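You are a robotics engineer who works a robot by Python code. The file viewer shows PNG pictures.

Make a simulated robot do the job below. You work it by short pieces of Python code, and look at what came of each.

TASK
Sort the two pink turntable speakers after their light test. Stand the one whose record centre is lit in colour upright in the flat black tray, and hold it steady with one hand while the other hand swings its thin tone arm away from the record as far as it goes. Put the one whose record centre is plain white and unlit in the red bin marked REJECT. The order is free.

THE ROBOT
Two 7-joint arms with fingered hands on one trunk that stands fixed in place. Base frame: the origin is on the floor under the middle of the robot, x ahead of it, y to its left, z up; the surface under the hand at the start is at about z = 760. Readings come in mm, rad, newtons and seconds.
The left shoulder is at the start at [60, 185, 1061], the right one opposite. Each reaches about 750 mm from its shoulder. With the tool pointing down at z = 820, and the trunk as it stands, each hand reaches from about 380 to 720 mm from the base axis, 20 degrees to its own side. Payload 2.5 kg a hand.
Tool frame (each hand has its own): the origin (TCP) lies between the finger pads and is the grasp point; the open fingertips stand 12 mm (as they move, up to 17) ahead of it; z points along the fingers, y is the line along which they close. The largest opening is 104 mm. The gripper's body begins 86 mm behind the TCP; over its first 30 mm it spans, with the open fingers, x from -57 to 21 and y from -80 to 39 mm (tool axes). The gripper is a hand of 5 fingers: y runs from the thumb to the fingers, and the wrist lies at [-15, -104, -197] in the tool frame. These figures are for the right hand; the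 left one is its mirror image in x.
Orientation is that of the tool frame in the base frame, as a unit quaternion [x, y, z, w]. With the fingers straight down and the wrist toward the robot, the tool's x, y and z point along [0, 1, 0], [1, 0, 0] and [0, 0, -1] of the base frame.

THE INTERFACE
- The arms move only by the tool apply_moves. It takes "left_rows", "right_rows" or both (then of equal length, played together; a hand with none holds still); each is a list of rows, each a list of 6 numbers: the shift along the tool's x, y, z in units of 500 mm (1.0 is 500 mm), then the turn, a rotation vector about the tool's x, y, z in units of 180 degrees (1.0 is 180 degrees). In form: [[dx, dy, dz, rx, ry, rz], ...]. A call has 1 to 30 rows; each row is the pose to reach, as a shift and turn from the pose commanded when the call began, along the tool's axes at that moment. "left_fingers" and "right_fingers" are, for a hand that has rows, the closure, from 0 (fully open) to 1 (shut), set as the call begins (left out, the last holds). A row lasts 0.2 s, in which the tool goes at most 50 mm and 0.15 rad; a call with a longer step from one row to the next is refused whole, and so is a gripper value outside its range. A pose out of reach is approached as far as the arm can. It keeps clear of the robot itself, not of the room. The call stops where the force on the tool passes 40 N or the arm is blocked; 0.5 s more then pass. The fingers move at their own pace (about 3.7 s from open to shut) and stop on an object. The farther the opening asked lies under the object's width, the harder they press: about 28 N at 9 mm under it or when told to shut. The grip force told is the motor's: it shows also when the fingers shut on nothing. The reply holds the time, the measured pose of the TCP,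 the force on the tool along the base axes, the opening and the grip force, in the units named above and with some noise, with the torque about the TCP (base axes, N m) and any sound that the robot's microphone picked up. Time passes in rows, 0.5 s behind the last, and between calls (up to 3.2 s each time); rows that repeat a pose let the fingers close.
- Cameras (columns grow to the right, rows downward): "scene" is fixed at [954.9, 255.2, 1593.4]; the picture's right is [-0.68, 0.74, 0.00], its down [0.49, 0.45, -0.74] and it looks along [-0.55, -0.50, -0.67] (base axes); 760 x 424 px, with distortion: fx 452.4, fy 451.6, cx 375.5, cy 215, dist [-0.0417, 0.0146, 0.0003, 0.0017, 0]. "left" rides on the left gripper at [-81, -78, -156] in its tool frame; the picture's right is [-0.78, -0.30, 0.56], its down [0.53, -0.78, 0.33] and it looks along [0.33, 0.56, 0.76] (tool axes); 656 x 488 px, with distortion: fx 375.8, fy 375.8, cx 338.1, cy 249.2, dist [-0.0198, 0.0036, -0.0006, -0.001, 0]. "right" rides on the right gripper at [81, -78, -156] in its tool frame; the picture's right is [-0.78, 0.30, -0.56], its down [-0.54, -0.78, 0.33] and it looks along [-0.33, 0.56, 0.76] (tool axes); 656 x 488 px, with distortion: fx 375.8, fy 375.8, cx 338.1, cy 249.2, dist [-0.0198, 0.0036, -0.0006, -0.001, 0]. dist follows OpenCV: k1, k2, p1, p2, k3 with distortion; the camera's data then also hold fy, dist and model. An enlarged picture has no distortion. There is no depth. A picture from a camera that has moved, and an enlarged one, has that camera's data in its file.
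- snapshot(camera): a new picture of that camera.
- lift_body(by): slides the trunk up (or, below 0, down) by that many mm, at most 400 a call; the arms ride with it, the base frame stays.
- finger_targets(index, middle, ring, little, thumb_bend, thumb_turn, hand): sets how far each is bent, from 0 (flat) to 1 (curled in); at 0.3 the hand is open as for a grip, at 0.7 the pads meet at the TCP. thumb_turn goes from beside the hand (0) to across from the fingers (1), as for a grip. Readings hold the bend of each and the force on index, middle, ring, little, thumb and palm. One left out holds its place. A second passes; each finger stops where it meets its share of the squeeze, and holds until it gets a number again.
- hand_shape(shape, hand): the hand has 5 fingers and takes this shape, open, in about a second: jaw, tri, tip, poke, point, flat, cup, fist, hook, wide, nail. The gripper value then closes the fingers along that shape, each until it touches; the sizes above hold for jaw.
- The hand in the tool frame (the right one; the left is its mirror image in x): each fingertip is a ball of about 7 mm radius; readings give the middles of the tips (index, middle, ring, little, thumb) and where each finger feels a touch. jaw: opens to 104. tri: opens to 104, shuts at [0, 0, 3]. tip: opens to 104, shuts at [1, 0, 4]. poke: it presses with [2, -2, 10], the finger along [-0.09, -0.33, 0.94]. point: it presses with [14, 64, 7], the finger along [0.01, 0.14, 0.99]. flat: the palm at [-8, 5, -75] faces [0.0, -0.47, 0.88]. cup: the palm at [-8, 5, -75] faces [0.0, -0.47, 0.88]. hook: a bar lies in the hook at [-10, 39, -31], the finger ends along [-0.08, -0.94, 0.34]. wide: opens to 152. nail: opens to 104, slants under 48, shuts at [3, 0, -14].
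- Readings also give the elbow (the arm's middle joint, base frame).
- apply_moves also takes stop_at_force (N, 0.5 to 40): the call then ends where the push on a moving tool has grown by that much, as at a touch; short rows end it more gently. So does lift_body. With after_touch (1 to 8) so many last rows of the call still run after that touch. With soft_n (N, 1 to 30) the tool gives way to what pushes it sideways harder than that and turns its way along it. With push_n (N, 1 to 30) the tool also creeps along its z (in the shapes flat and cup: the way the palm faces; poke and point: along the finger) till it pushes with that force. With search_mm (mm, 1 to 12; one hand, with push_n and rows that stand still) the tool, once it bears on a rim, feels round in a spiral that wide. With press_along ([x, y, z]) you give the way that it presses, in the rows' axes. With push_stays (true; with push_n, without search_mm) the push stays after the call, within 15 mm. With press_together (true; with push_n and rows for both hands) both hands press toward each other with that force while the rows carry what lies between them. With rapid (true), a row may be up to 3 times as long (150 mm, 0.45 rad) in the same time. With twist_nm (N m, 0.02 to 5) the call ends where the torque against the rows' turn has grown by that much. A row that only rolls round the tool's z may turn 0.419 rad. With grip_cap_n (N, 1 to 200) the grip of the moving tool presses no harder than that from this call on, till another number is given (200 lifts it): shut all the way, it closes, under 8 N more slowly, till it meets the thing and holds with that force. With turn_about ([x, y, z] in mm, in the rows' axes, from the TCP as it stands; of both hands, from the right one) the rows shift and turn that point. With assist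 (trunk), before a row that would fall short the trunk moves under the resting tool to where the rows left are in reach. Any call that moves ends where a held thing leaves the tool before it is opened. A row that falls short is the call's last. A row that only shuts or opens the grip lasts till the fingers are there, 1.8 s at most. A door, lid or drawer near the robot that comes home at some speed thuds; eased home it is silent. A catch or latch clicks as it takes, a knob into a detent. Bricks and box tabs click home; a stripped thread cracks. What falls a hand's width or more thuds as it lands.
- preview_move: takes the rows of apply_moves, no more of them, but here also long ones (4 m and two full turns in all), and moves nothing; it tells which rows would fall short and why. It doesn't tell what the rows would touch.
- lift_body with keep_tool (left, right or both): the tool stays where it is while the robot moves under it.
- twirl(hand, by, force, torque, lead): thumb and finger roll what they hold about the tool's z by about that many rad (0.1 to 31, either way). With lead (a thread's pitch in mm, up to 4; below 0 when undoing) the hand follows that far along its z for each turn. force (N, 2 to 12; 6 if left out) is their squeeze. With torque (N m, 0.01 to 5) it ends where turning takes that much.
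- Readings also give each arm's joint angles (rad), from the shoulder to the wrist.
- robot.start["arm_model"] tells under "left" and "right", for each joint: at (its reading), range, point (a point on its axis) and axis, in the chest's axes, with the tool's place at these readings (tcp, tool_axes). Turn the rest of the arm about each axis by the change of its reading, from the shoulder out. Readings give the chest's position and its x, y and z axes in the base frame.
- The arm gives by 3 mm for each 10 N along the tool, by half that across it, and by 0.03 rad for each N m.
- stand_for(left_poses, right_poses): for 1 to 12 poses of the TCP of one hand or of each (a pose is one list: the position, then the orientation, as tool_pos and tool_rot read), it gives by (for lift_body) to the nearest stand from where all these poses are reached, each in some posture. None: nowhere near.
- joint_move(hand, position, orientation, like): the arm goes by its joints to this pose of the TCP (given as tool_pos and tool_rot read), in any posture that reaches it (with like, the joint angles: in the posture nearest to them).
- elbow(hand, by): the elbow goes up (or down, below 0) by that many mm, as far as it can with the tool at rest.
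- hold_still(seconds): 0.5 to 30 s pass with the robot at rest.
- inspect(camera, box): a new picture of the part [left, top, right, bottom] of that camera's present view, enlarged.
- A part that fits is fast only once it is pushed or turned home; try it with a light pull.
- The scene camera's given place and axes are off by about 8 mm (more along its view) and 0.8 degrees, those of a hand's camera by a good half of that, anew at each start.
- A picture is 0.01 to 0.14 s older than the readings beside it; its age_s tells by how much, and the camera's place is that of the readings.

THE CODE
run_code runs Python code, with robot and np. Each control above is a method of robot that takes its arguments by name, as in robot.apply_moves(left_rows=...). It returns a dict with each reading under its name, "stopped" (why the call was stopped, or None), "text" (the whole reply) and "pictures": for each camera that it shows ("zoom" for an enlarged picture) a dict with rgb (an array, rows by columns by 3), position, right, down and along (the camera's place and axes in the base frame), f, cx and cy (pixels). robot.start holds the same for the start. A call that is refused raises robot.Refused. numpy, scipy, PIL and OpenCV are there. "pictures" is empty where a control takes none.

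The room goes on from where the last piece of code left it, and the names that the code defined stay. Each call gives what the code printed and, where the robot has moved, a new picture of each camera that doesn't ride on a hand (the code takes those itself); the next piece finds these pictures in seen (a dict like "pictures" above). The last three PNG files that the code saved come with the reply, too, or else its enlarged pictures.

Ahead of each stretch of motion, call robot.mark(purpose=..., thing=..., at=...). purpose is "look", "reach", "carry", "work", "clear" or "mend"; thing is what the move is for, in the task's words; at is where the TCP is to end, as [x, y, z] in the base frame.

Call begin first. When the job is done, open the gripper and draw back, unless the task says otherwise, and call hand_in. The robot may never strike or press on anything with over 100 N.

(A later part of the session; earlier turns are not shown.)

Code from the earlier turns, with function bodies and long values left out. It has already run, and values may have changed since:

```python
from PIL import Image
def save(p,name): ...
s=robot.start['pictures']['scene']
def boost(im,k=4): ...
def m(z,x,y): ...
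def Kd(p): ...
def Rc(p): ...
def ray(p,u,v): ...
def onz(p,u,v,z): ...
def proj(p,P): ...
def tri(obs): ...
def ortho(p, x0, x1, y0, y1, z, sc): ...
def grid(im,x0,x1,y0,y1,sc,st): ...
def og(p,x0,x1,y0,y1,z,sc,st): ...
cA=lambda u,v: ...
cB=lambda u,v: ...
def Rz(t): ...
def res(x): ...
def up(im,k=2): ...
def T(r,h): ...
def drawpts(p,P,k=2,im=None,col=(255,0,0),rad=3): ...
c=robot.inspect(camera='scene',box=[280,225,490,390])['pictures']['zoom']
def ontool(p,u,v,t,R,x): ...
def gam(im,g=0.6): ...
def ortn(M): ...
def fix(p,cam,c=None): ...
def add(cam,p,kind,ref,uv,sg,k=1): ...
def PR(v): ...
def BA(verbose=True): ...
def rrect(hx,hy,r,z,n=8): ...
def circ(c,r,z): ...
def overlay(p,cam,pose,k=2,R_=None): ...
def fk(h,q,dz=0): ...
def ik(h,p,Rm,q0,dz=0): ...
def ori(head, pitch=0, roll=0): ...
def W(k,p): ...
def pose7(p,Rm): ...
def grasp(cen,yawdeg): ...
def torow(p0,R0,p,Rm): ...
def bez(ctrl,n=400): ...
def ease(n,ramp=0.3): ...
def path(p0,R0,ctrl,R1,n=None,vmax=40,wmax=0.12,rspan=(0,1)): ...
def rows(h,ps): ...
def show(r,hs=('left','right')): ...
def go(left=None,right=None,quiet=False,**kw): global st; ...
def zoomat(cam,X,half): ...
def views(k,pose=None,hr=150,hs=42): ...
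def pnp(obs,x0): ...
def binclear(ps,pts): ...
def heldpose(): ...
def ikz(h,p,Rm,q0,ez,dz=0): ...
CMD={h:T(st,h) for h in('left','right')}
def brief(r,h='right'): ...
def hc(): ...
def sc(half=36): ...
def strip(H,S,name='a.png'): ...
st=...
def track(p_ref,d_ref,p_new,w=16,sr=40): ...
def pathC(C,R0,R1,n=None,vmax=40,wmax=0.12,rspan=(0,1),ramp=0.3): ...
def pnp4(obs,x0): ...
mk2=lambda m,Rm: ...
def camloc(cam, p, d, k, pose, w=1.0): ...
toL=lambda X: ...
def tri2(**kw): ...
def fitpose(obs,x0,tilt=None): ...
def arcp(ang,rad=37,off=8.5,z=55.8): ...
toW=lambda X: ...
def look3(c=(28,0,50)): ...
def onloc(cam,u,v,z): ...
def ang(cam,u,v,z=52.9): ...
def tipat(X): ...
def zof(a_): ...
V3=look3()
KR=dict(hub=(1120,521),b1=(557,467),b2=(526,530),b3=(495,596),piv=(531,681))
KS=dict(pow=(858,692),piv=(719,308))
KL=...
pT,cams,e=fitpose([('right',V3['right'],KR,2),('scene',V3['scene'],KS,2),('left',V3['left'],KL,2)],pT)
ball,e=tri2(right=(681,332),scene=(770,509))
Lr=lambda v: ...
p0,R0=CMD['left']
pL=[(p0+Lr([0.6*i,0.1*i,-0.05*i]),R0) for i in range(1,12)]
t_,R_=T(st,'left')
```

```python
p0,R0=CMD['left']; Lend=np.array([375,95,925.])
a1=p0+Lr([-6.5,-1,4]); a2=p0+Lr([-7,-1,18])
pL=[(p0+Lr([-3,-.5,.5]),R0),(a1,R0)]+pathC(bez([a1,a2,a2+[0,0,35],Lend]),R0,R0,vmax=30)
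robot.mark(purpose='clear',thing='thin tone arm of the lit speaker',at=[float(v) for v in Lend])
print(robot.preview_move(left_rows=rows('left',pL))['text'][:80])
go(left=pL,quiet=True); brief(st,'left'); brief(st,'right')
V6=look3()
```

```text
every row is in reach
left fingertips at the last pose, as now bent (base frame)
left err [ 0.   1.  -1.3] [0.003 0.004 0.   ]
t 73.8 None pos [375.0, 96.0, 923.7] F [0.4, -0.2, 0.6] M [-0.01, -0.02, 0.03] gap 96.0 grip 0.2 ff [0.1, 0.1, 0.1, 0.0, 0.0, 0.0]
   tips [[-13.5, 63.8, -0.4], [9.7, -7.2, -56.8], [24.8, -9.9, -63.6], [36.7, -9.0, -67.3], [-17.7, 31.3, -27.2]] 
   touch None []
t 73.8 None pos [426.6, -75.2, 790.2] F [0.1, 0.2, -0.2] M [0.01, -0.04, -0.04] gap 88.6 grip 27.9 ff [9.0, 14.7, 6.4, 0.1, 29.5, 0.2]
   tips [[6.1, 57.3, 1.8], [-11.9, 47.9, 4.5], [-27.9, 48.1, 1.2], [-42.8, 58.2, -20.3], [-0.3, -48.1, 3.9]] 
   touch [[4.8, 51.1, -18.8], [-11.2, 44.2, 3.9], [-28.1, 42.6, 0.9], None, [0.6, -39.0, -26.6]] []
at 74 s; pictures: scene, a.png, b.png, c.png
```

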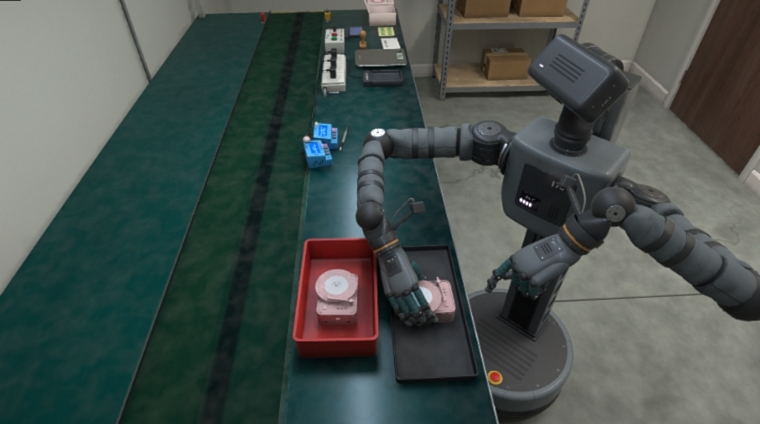

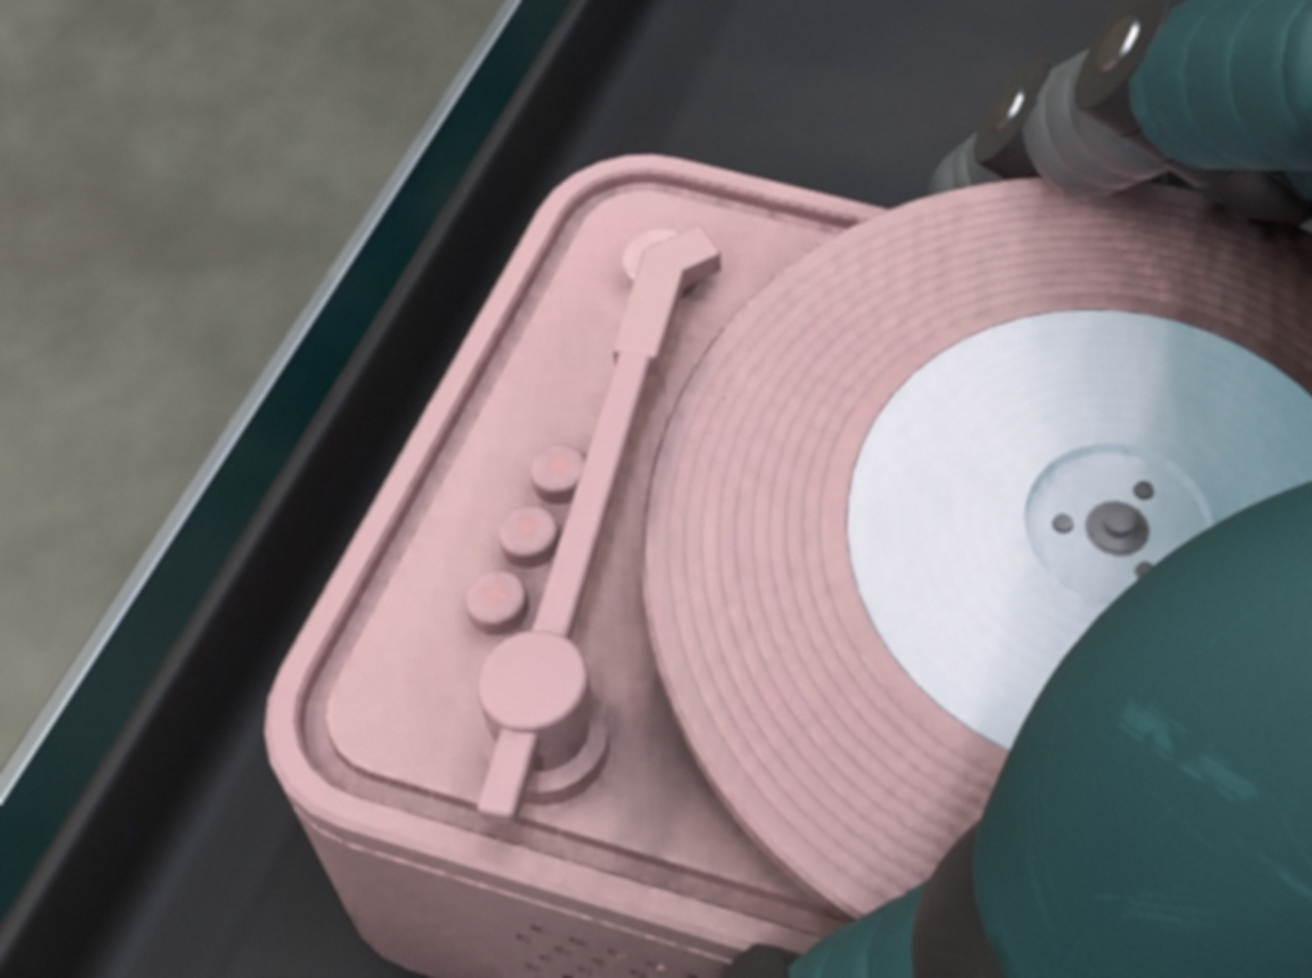

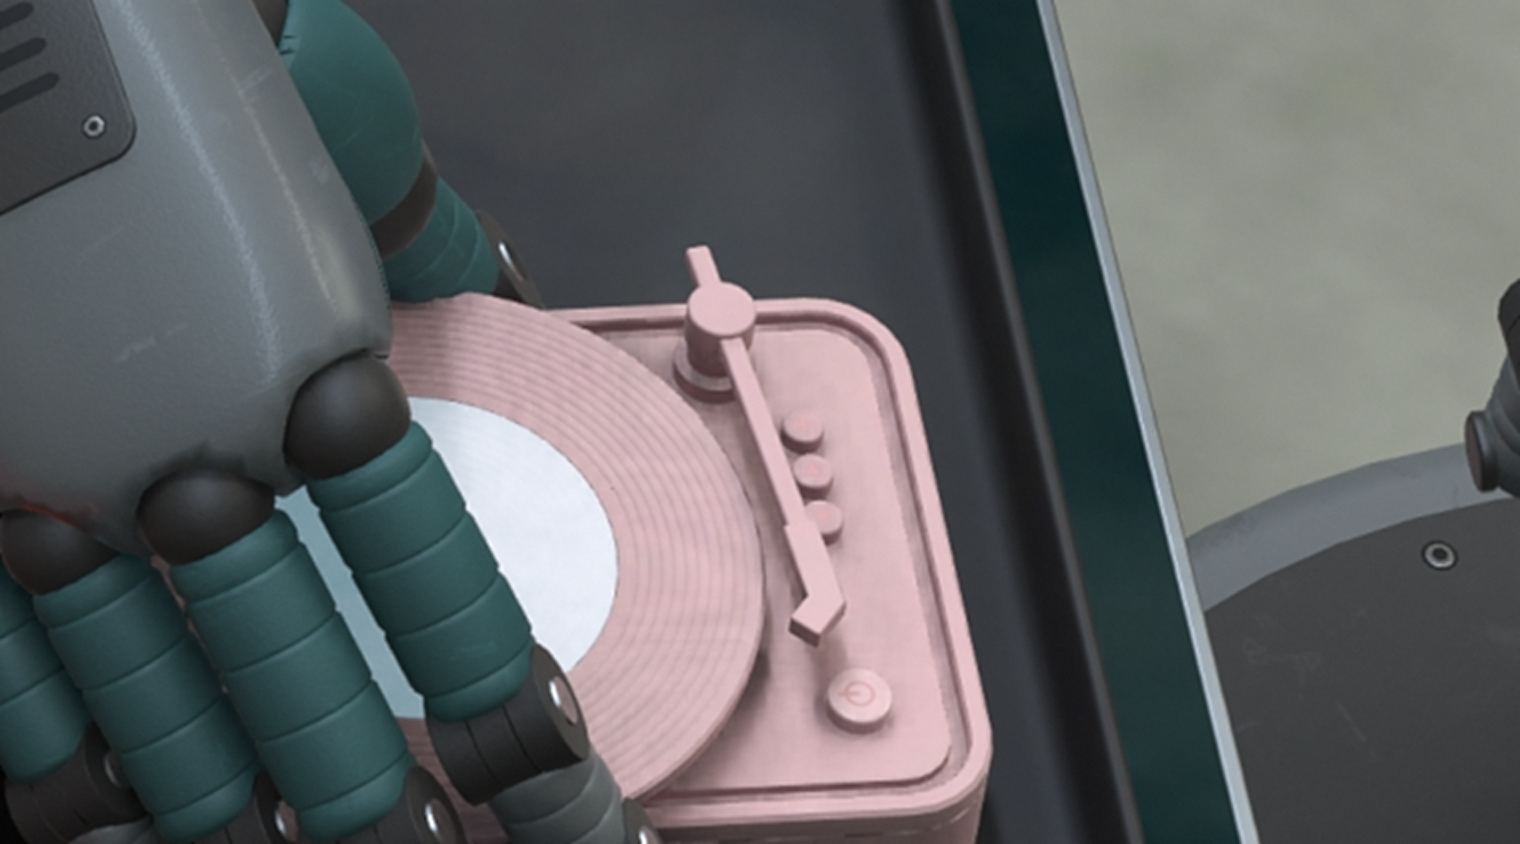

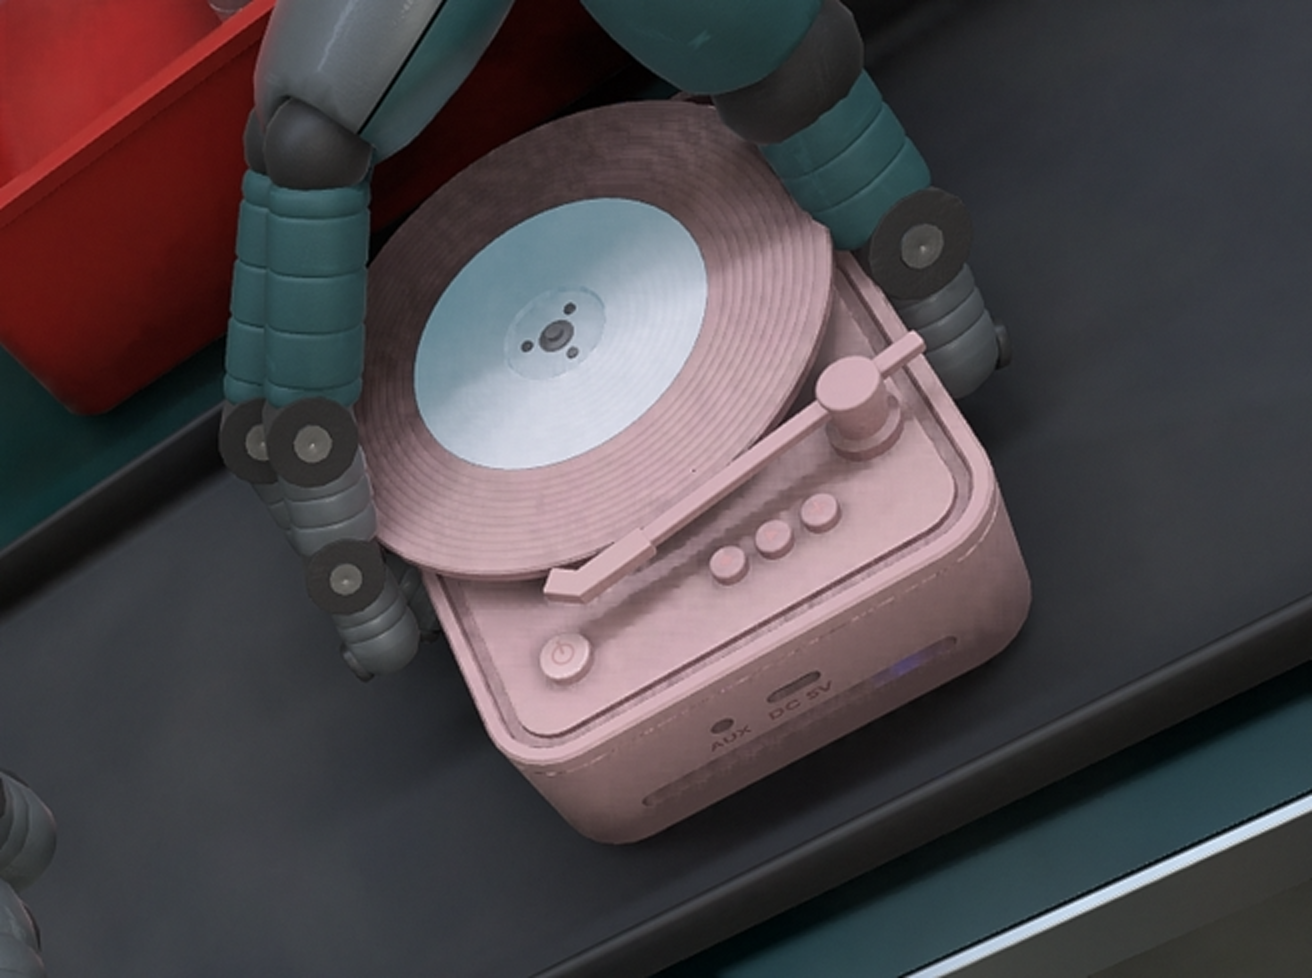

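```python
p0,R0=T(st,'right'); CMD['right']=(p0,R0); Rend=np.array([365,-170,930.])
robot.mark(purpose='clear',thing='lit speaker in the flat black tray',at=[float(v) for v in Rend])
go(right=[(p0,R0)],right_fingers=0.16,quiet=True); brief(st)
assert st['right_finger_gap']>118
pR=pathC(np.vstack([bez([p0,p0+[0,0,55]]),bez([p0+[0,0,55],p0+[0,0,120],Rend])]),R0,R0,vmax=30)
pv=robot.preview_move(right_rows=rows('right',pR))['text']; print(pv[:60]); assert pv.startswith('every')
go(right=pR,quiet=True); brief(st)
V7=look3()
fz=robot.inspect(camera='scene',box=[280,225,490,390])['pictures']['zoom']; Image.fromarray(up(fz['rgb'])).save('a.png')
fs=robot.snapshot(camera='scene')['pictures']['scene']
Image.fromarray(np.vstack([np.hstack([s['rgb'],fs['rgb']]),np.hstack([c['rgb'],fz['rgb']])])).save('c.png')
```

```text
right err [-0.4 -0.2 -0.5] [ 0.002 -0.001 -0.001]
t 75.5 None pos [426.2, -75.4, 789.7] F [0.0, 0.17, -0.05] M [0.0, 0.03, 0.0] gap 127.9 grip 0.0 ff [0.0, 0.1, 0.0, 0.0, 0.0, 0.0]
   tips [[5.4, 71.4, -4.9], [-11.5, 71.3, -2.4], [-26.8, 71.1, -6.6], [-42.9, 70.1, -29.0], [0.2, -72.2, -4.3]] 
   touch None []
every row is in reach
right fingertips at the last pose, as 
right err [-0.4  0.8  0.4] [ 0.002 -0.001 -0.001]
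t 78.0 None pos [364.6, -169.2, 930.4] F [-0.1, 0.1, 1.2] M [0.05, 0.03, -0.01] gap 127.5 grip 0.1 ff [0.1, 0.0, 0.0, 0.0, 0.0, 0.1]
   tips [[5.4, 71.4, -4.9], [-11.5, 71.3, -2.4], [-26.8, 71.1, -6.6], [-43.4, 67.0, -27.3], [-0.3, -71.4, -5.3]] 
   touch None []
at 78 s; pictures: scene, b.png, a.png, c.png
```

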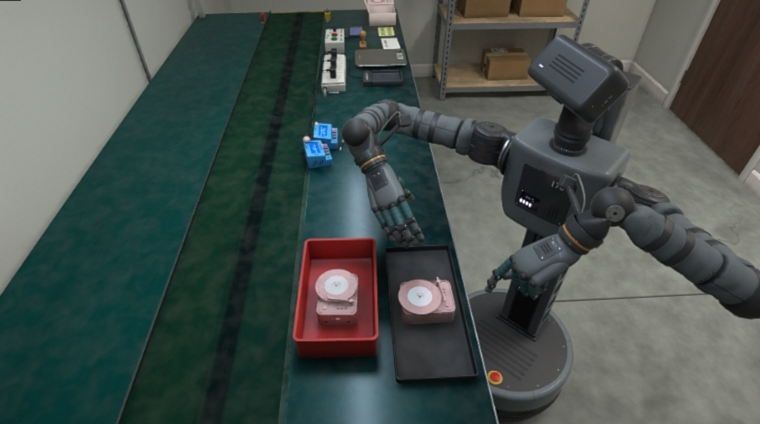

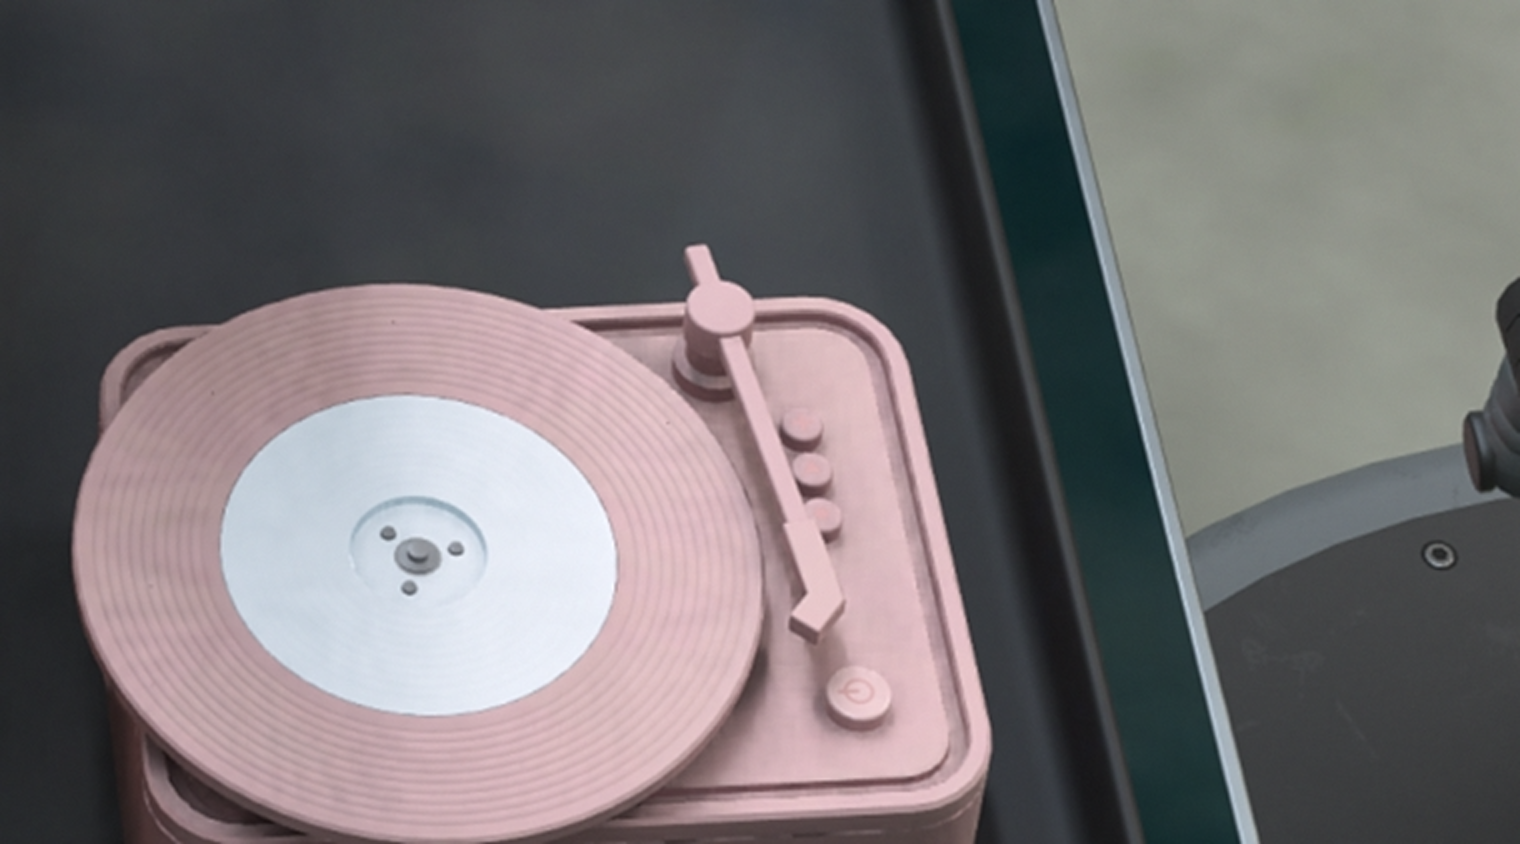

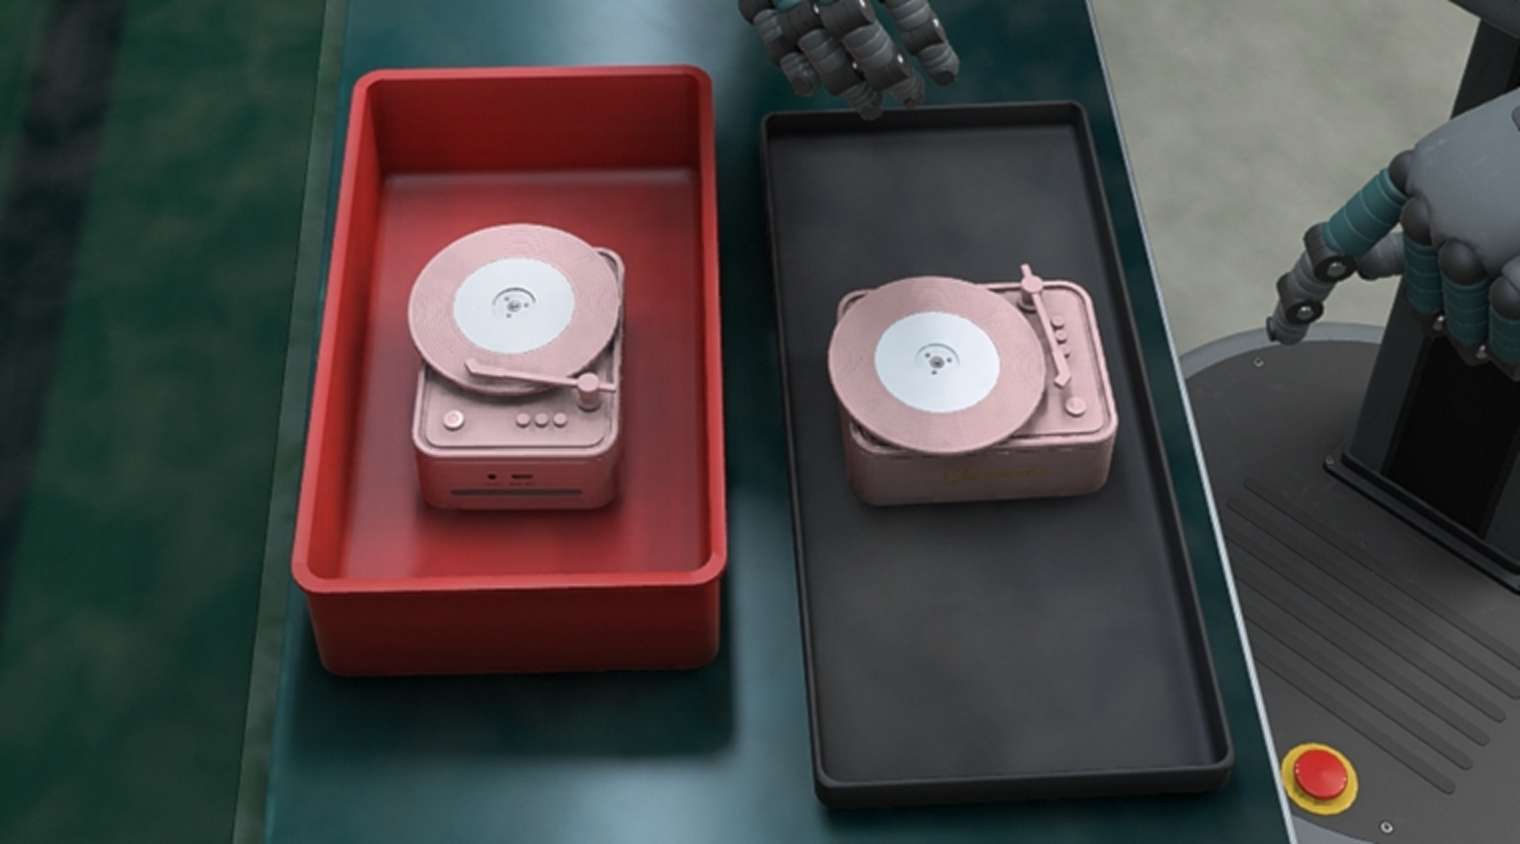

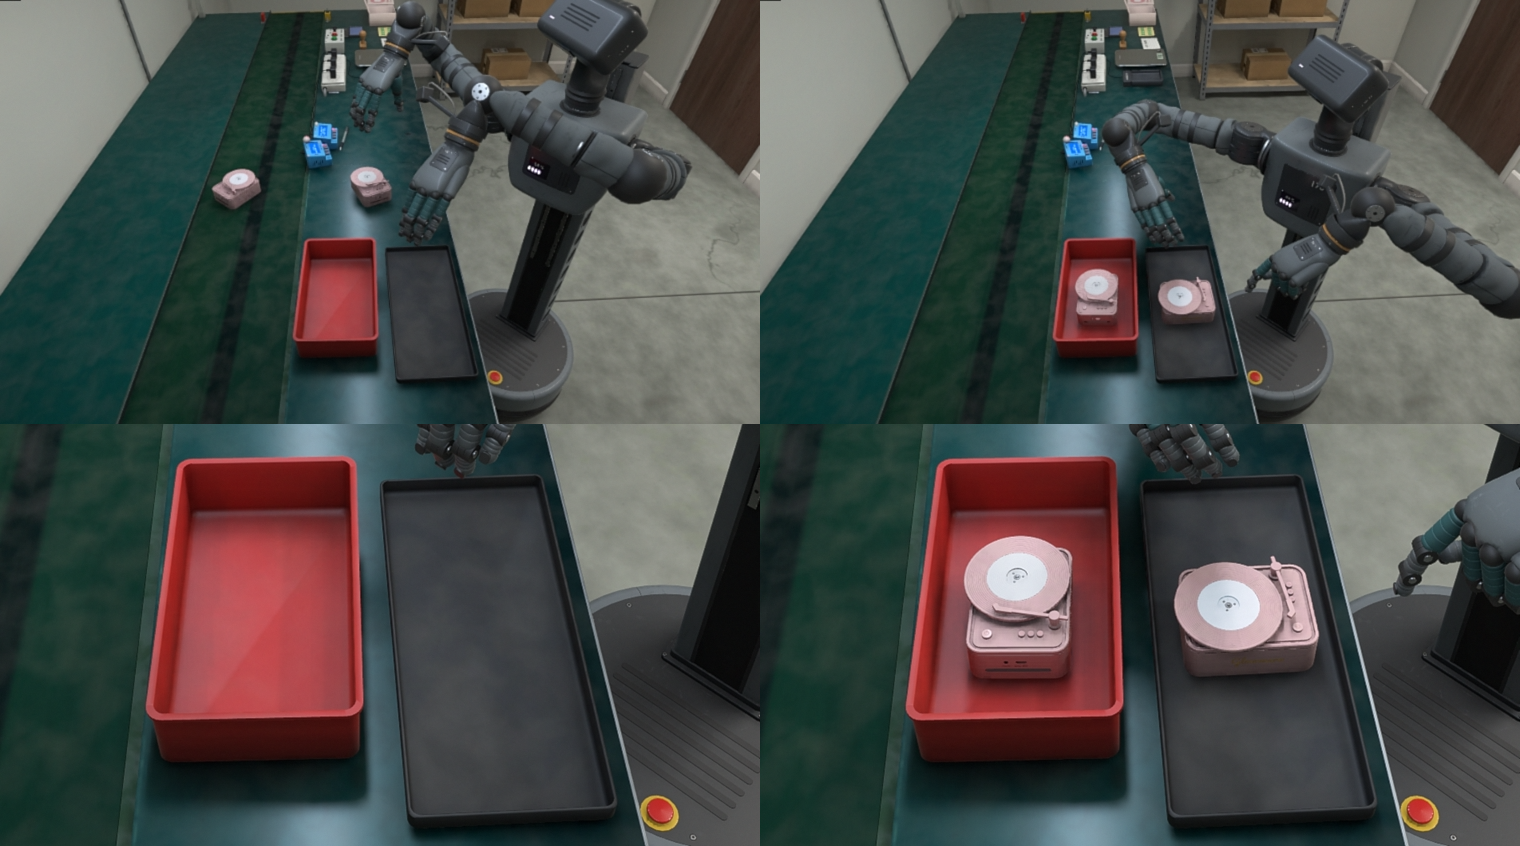

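Request:
hand_in()

```text
Handed in.
```

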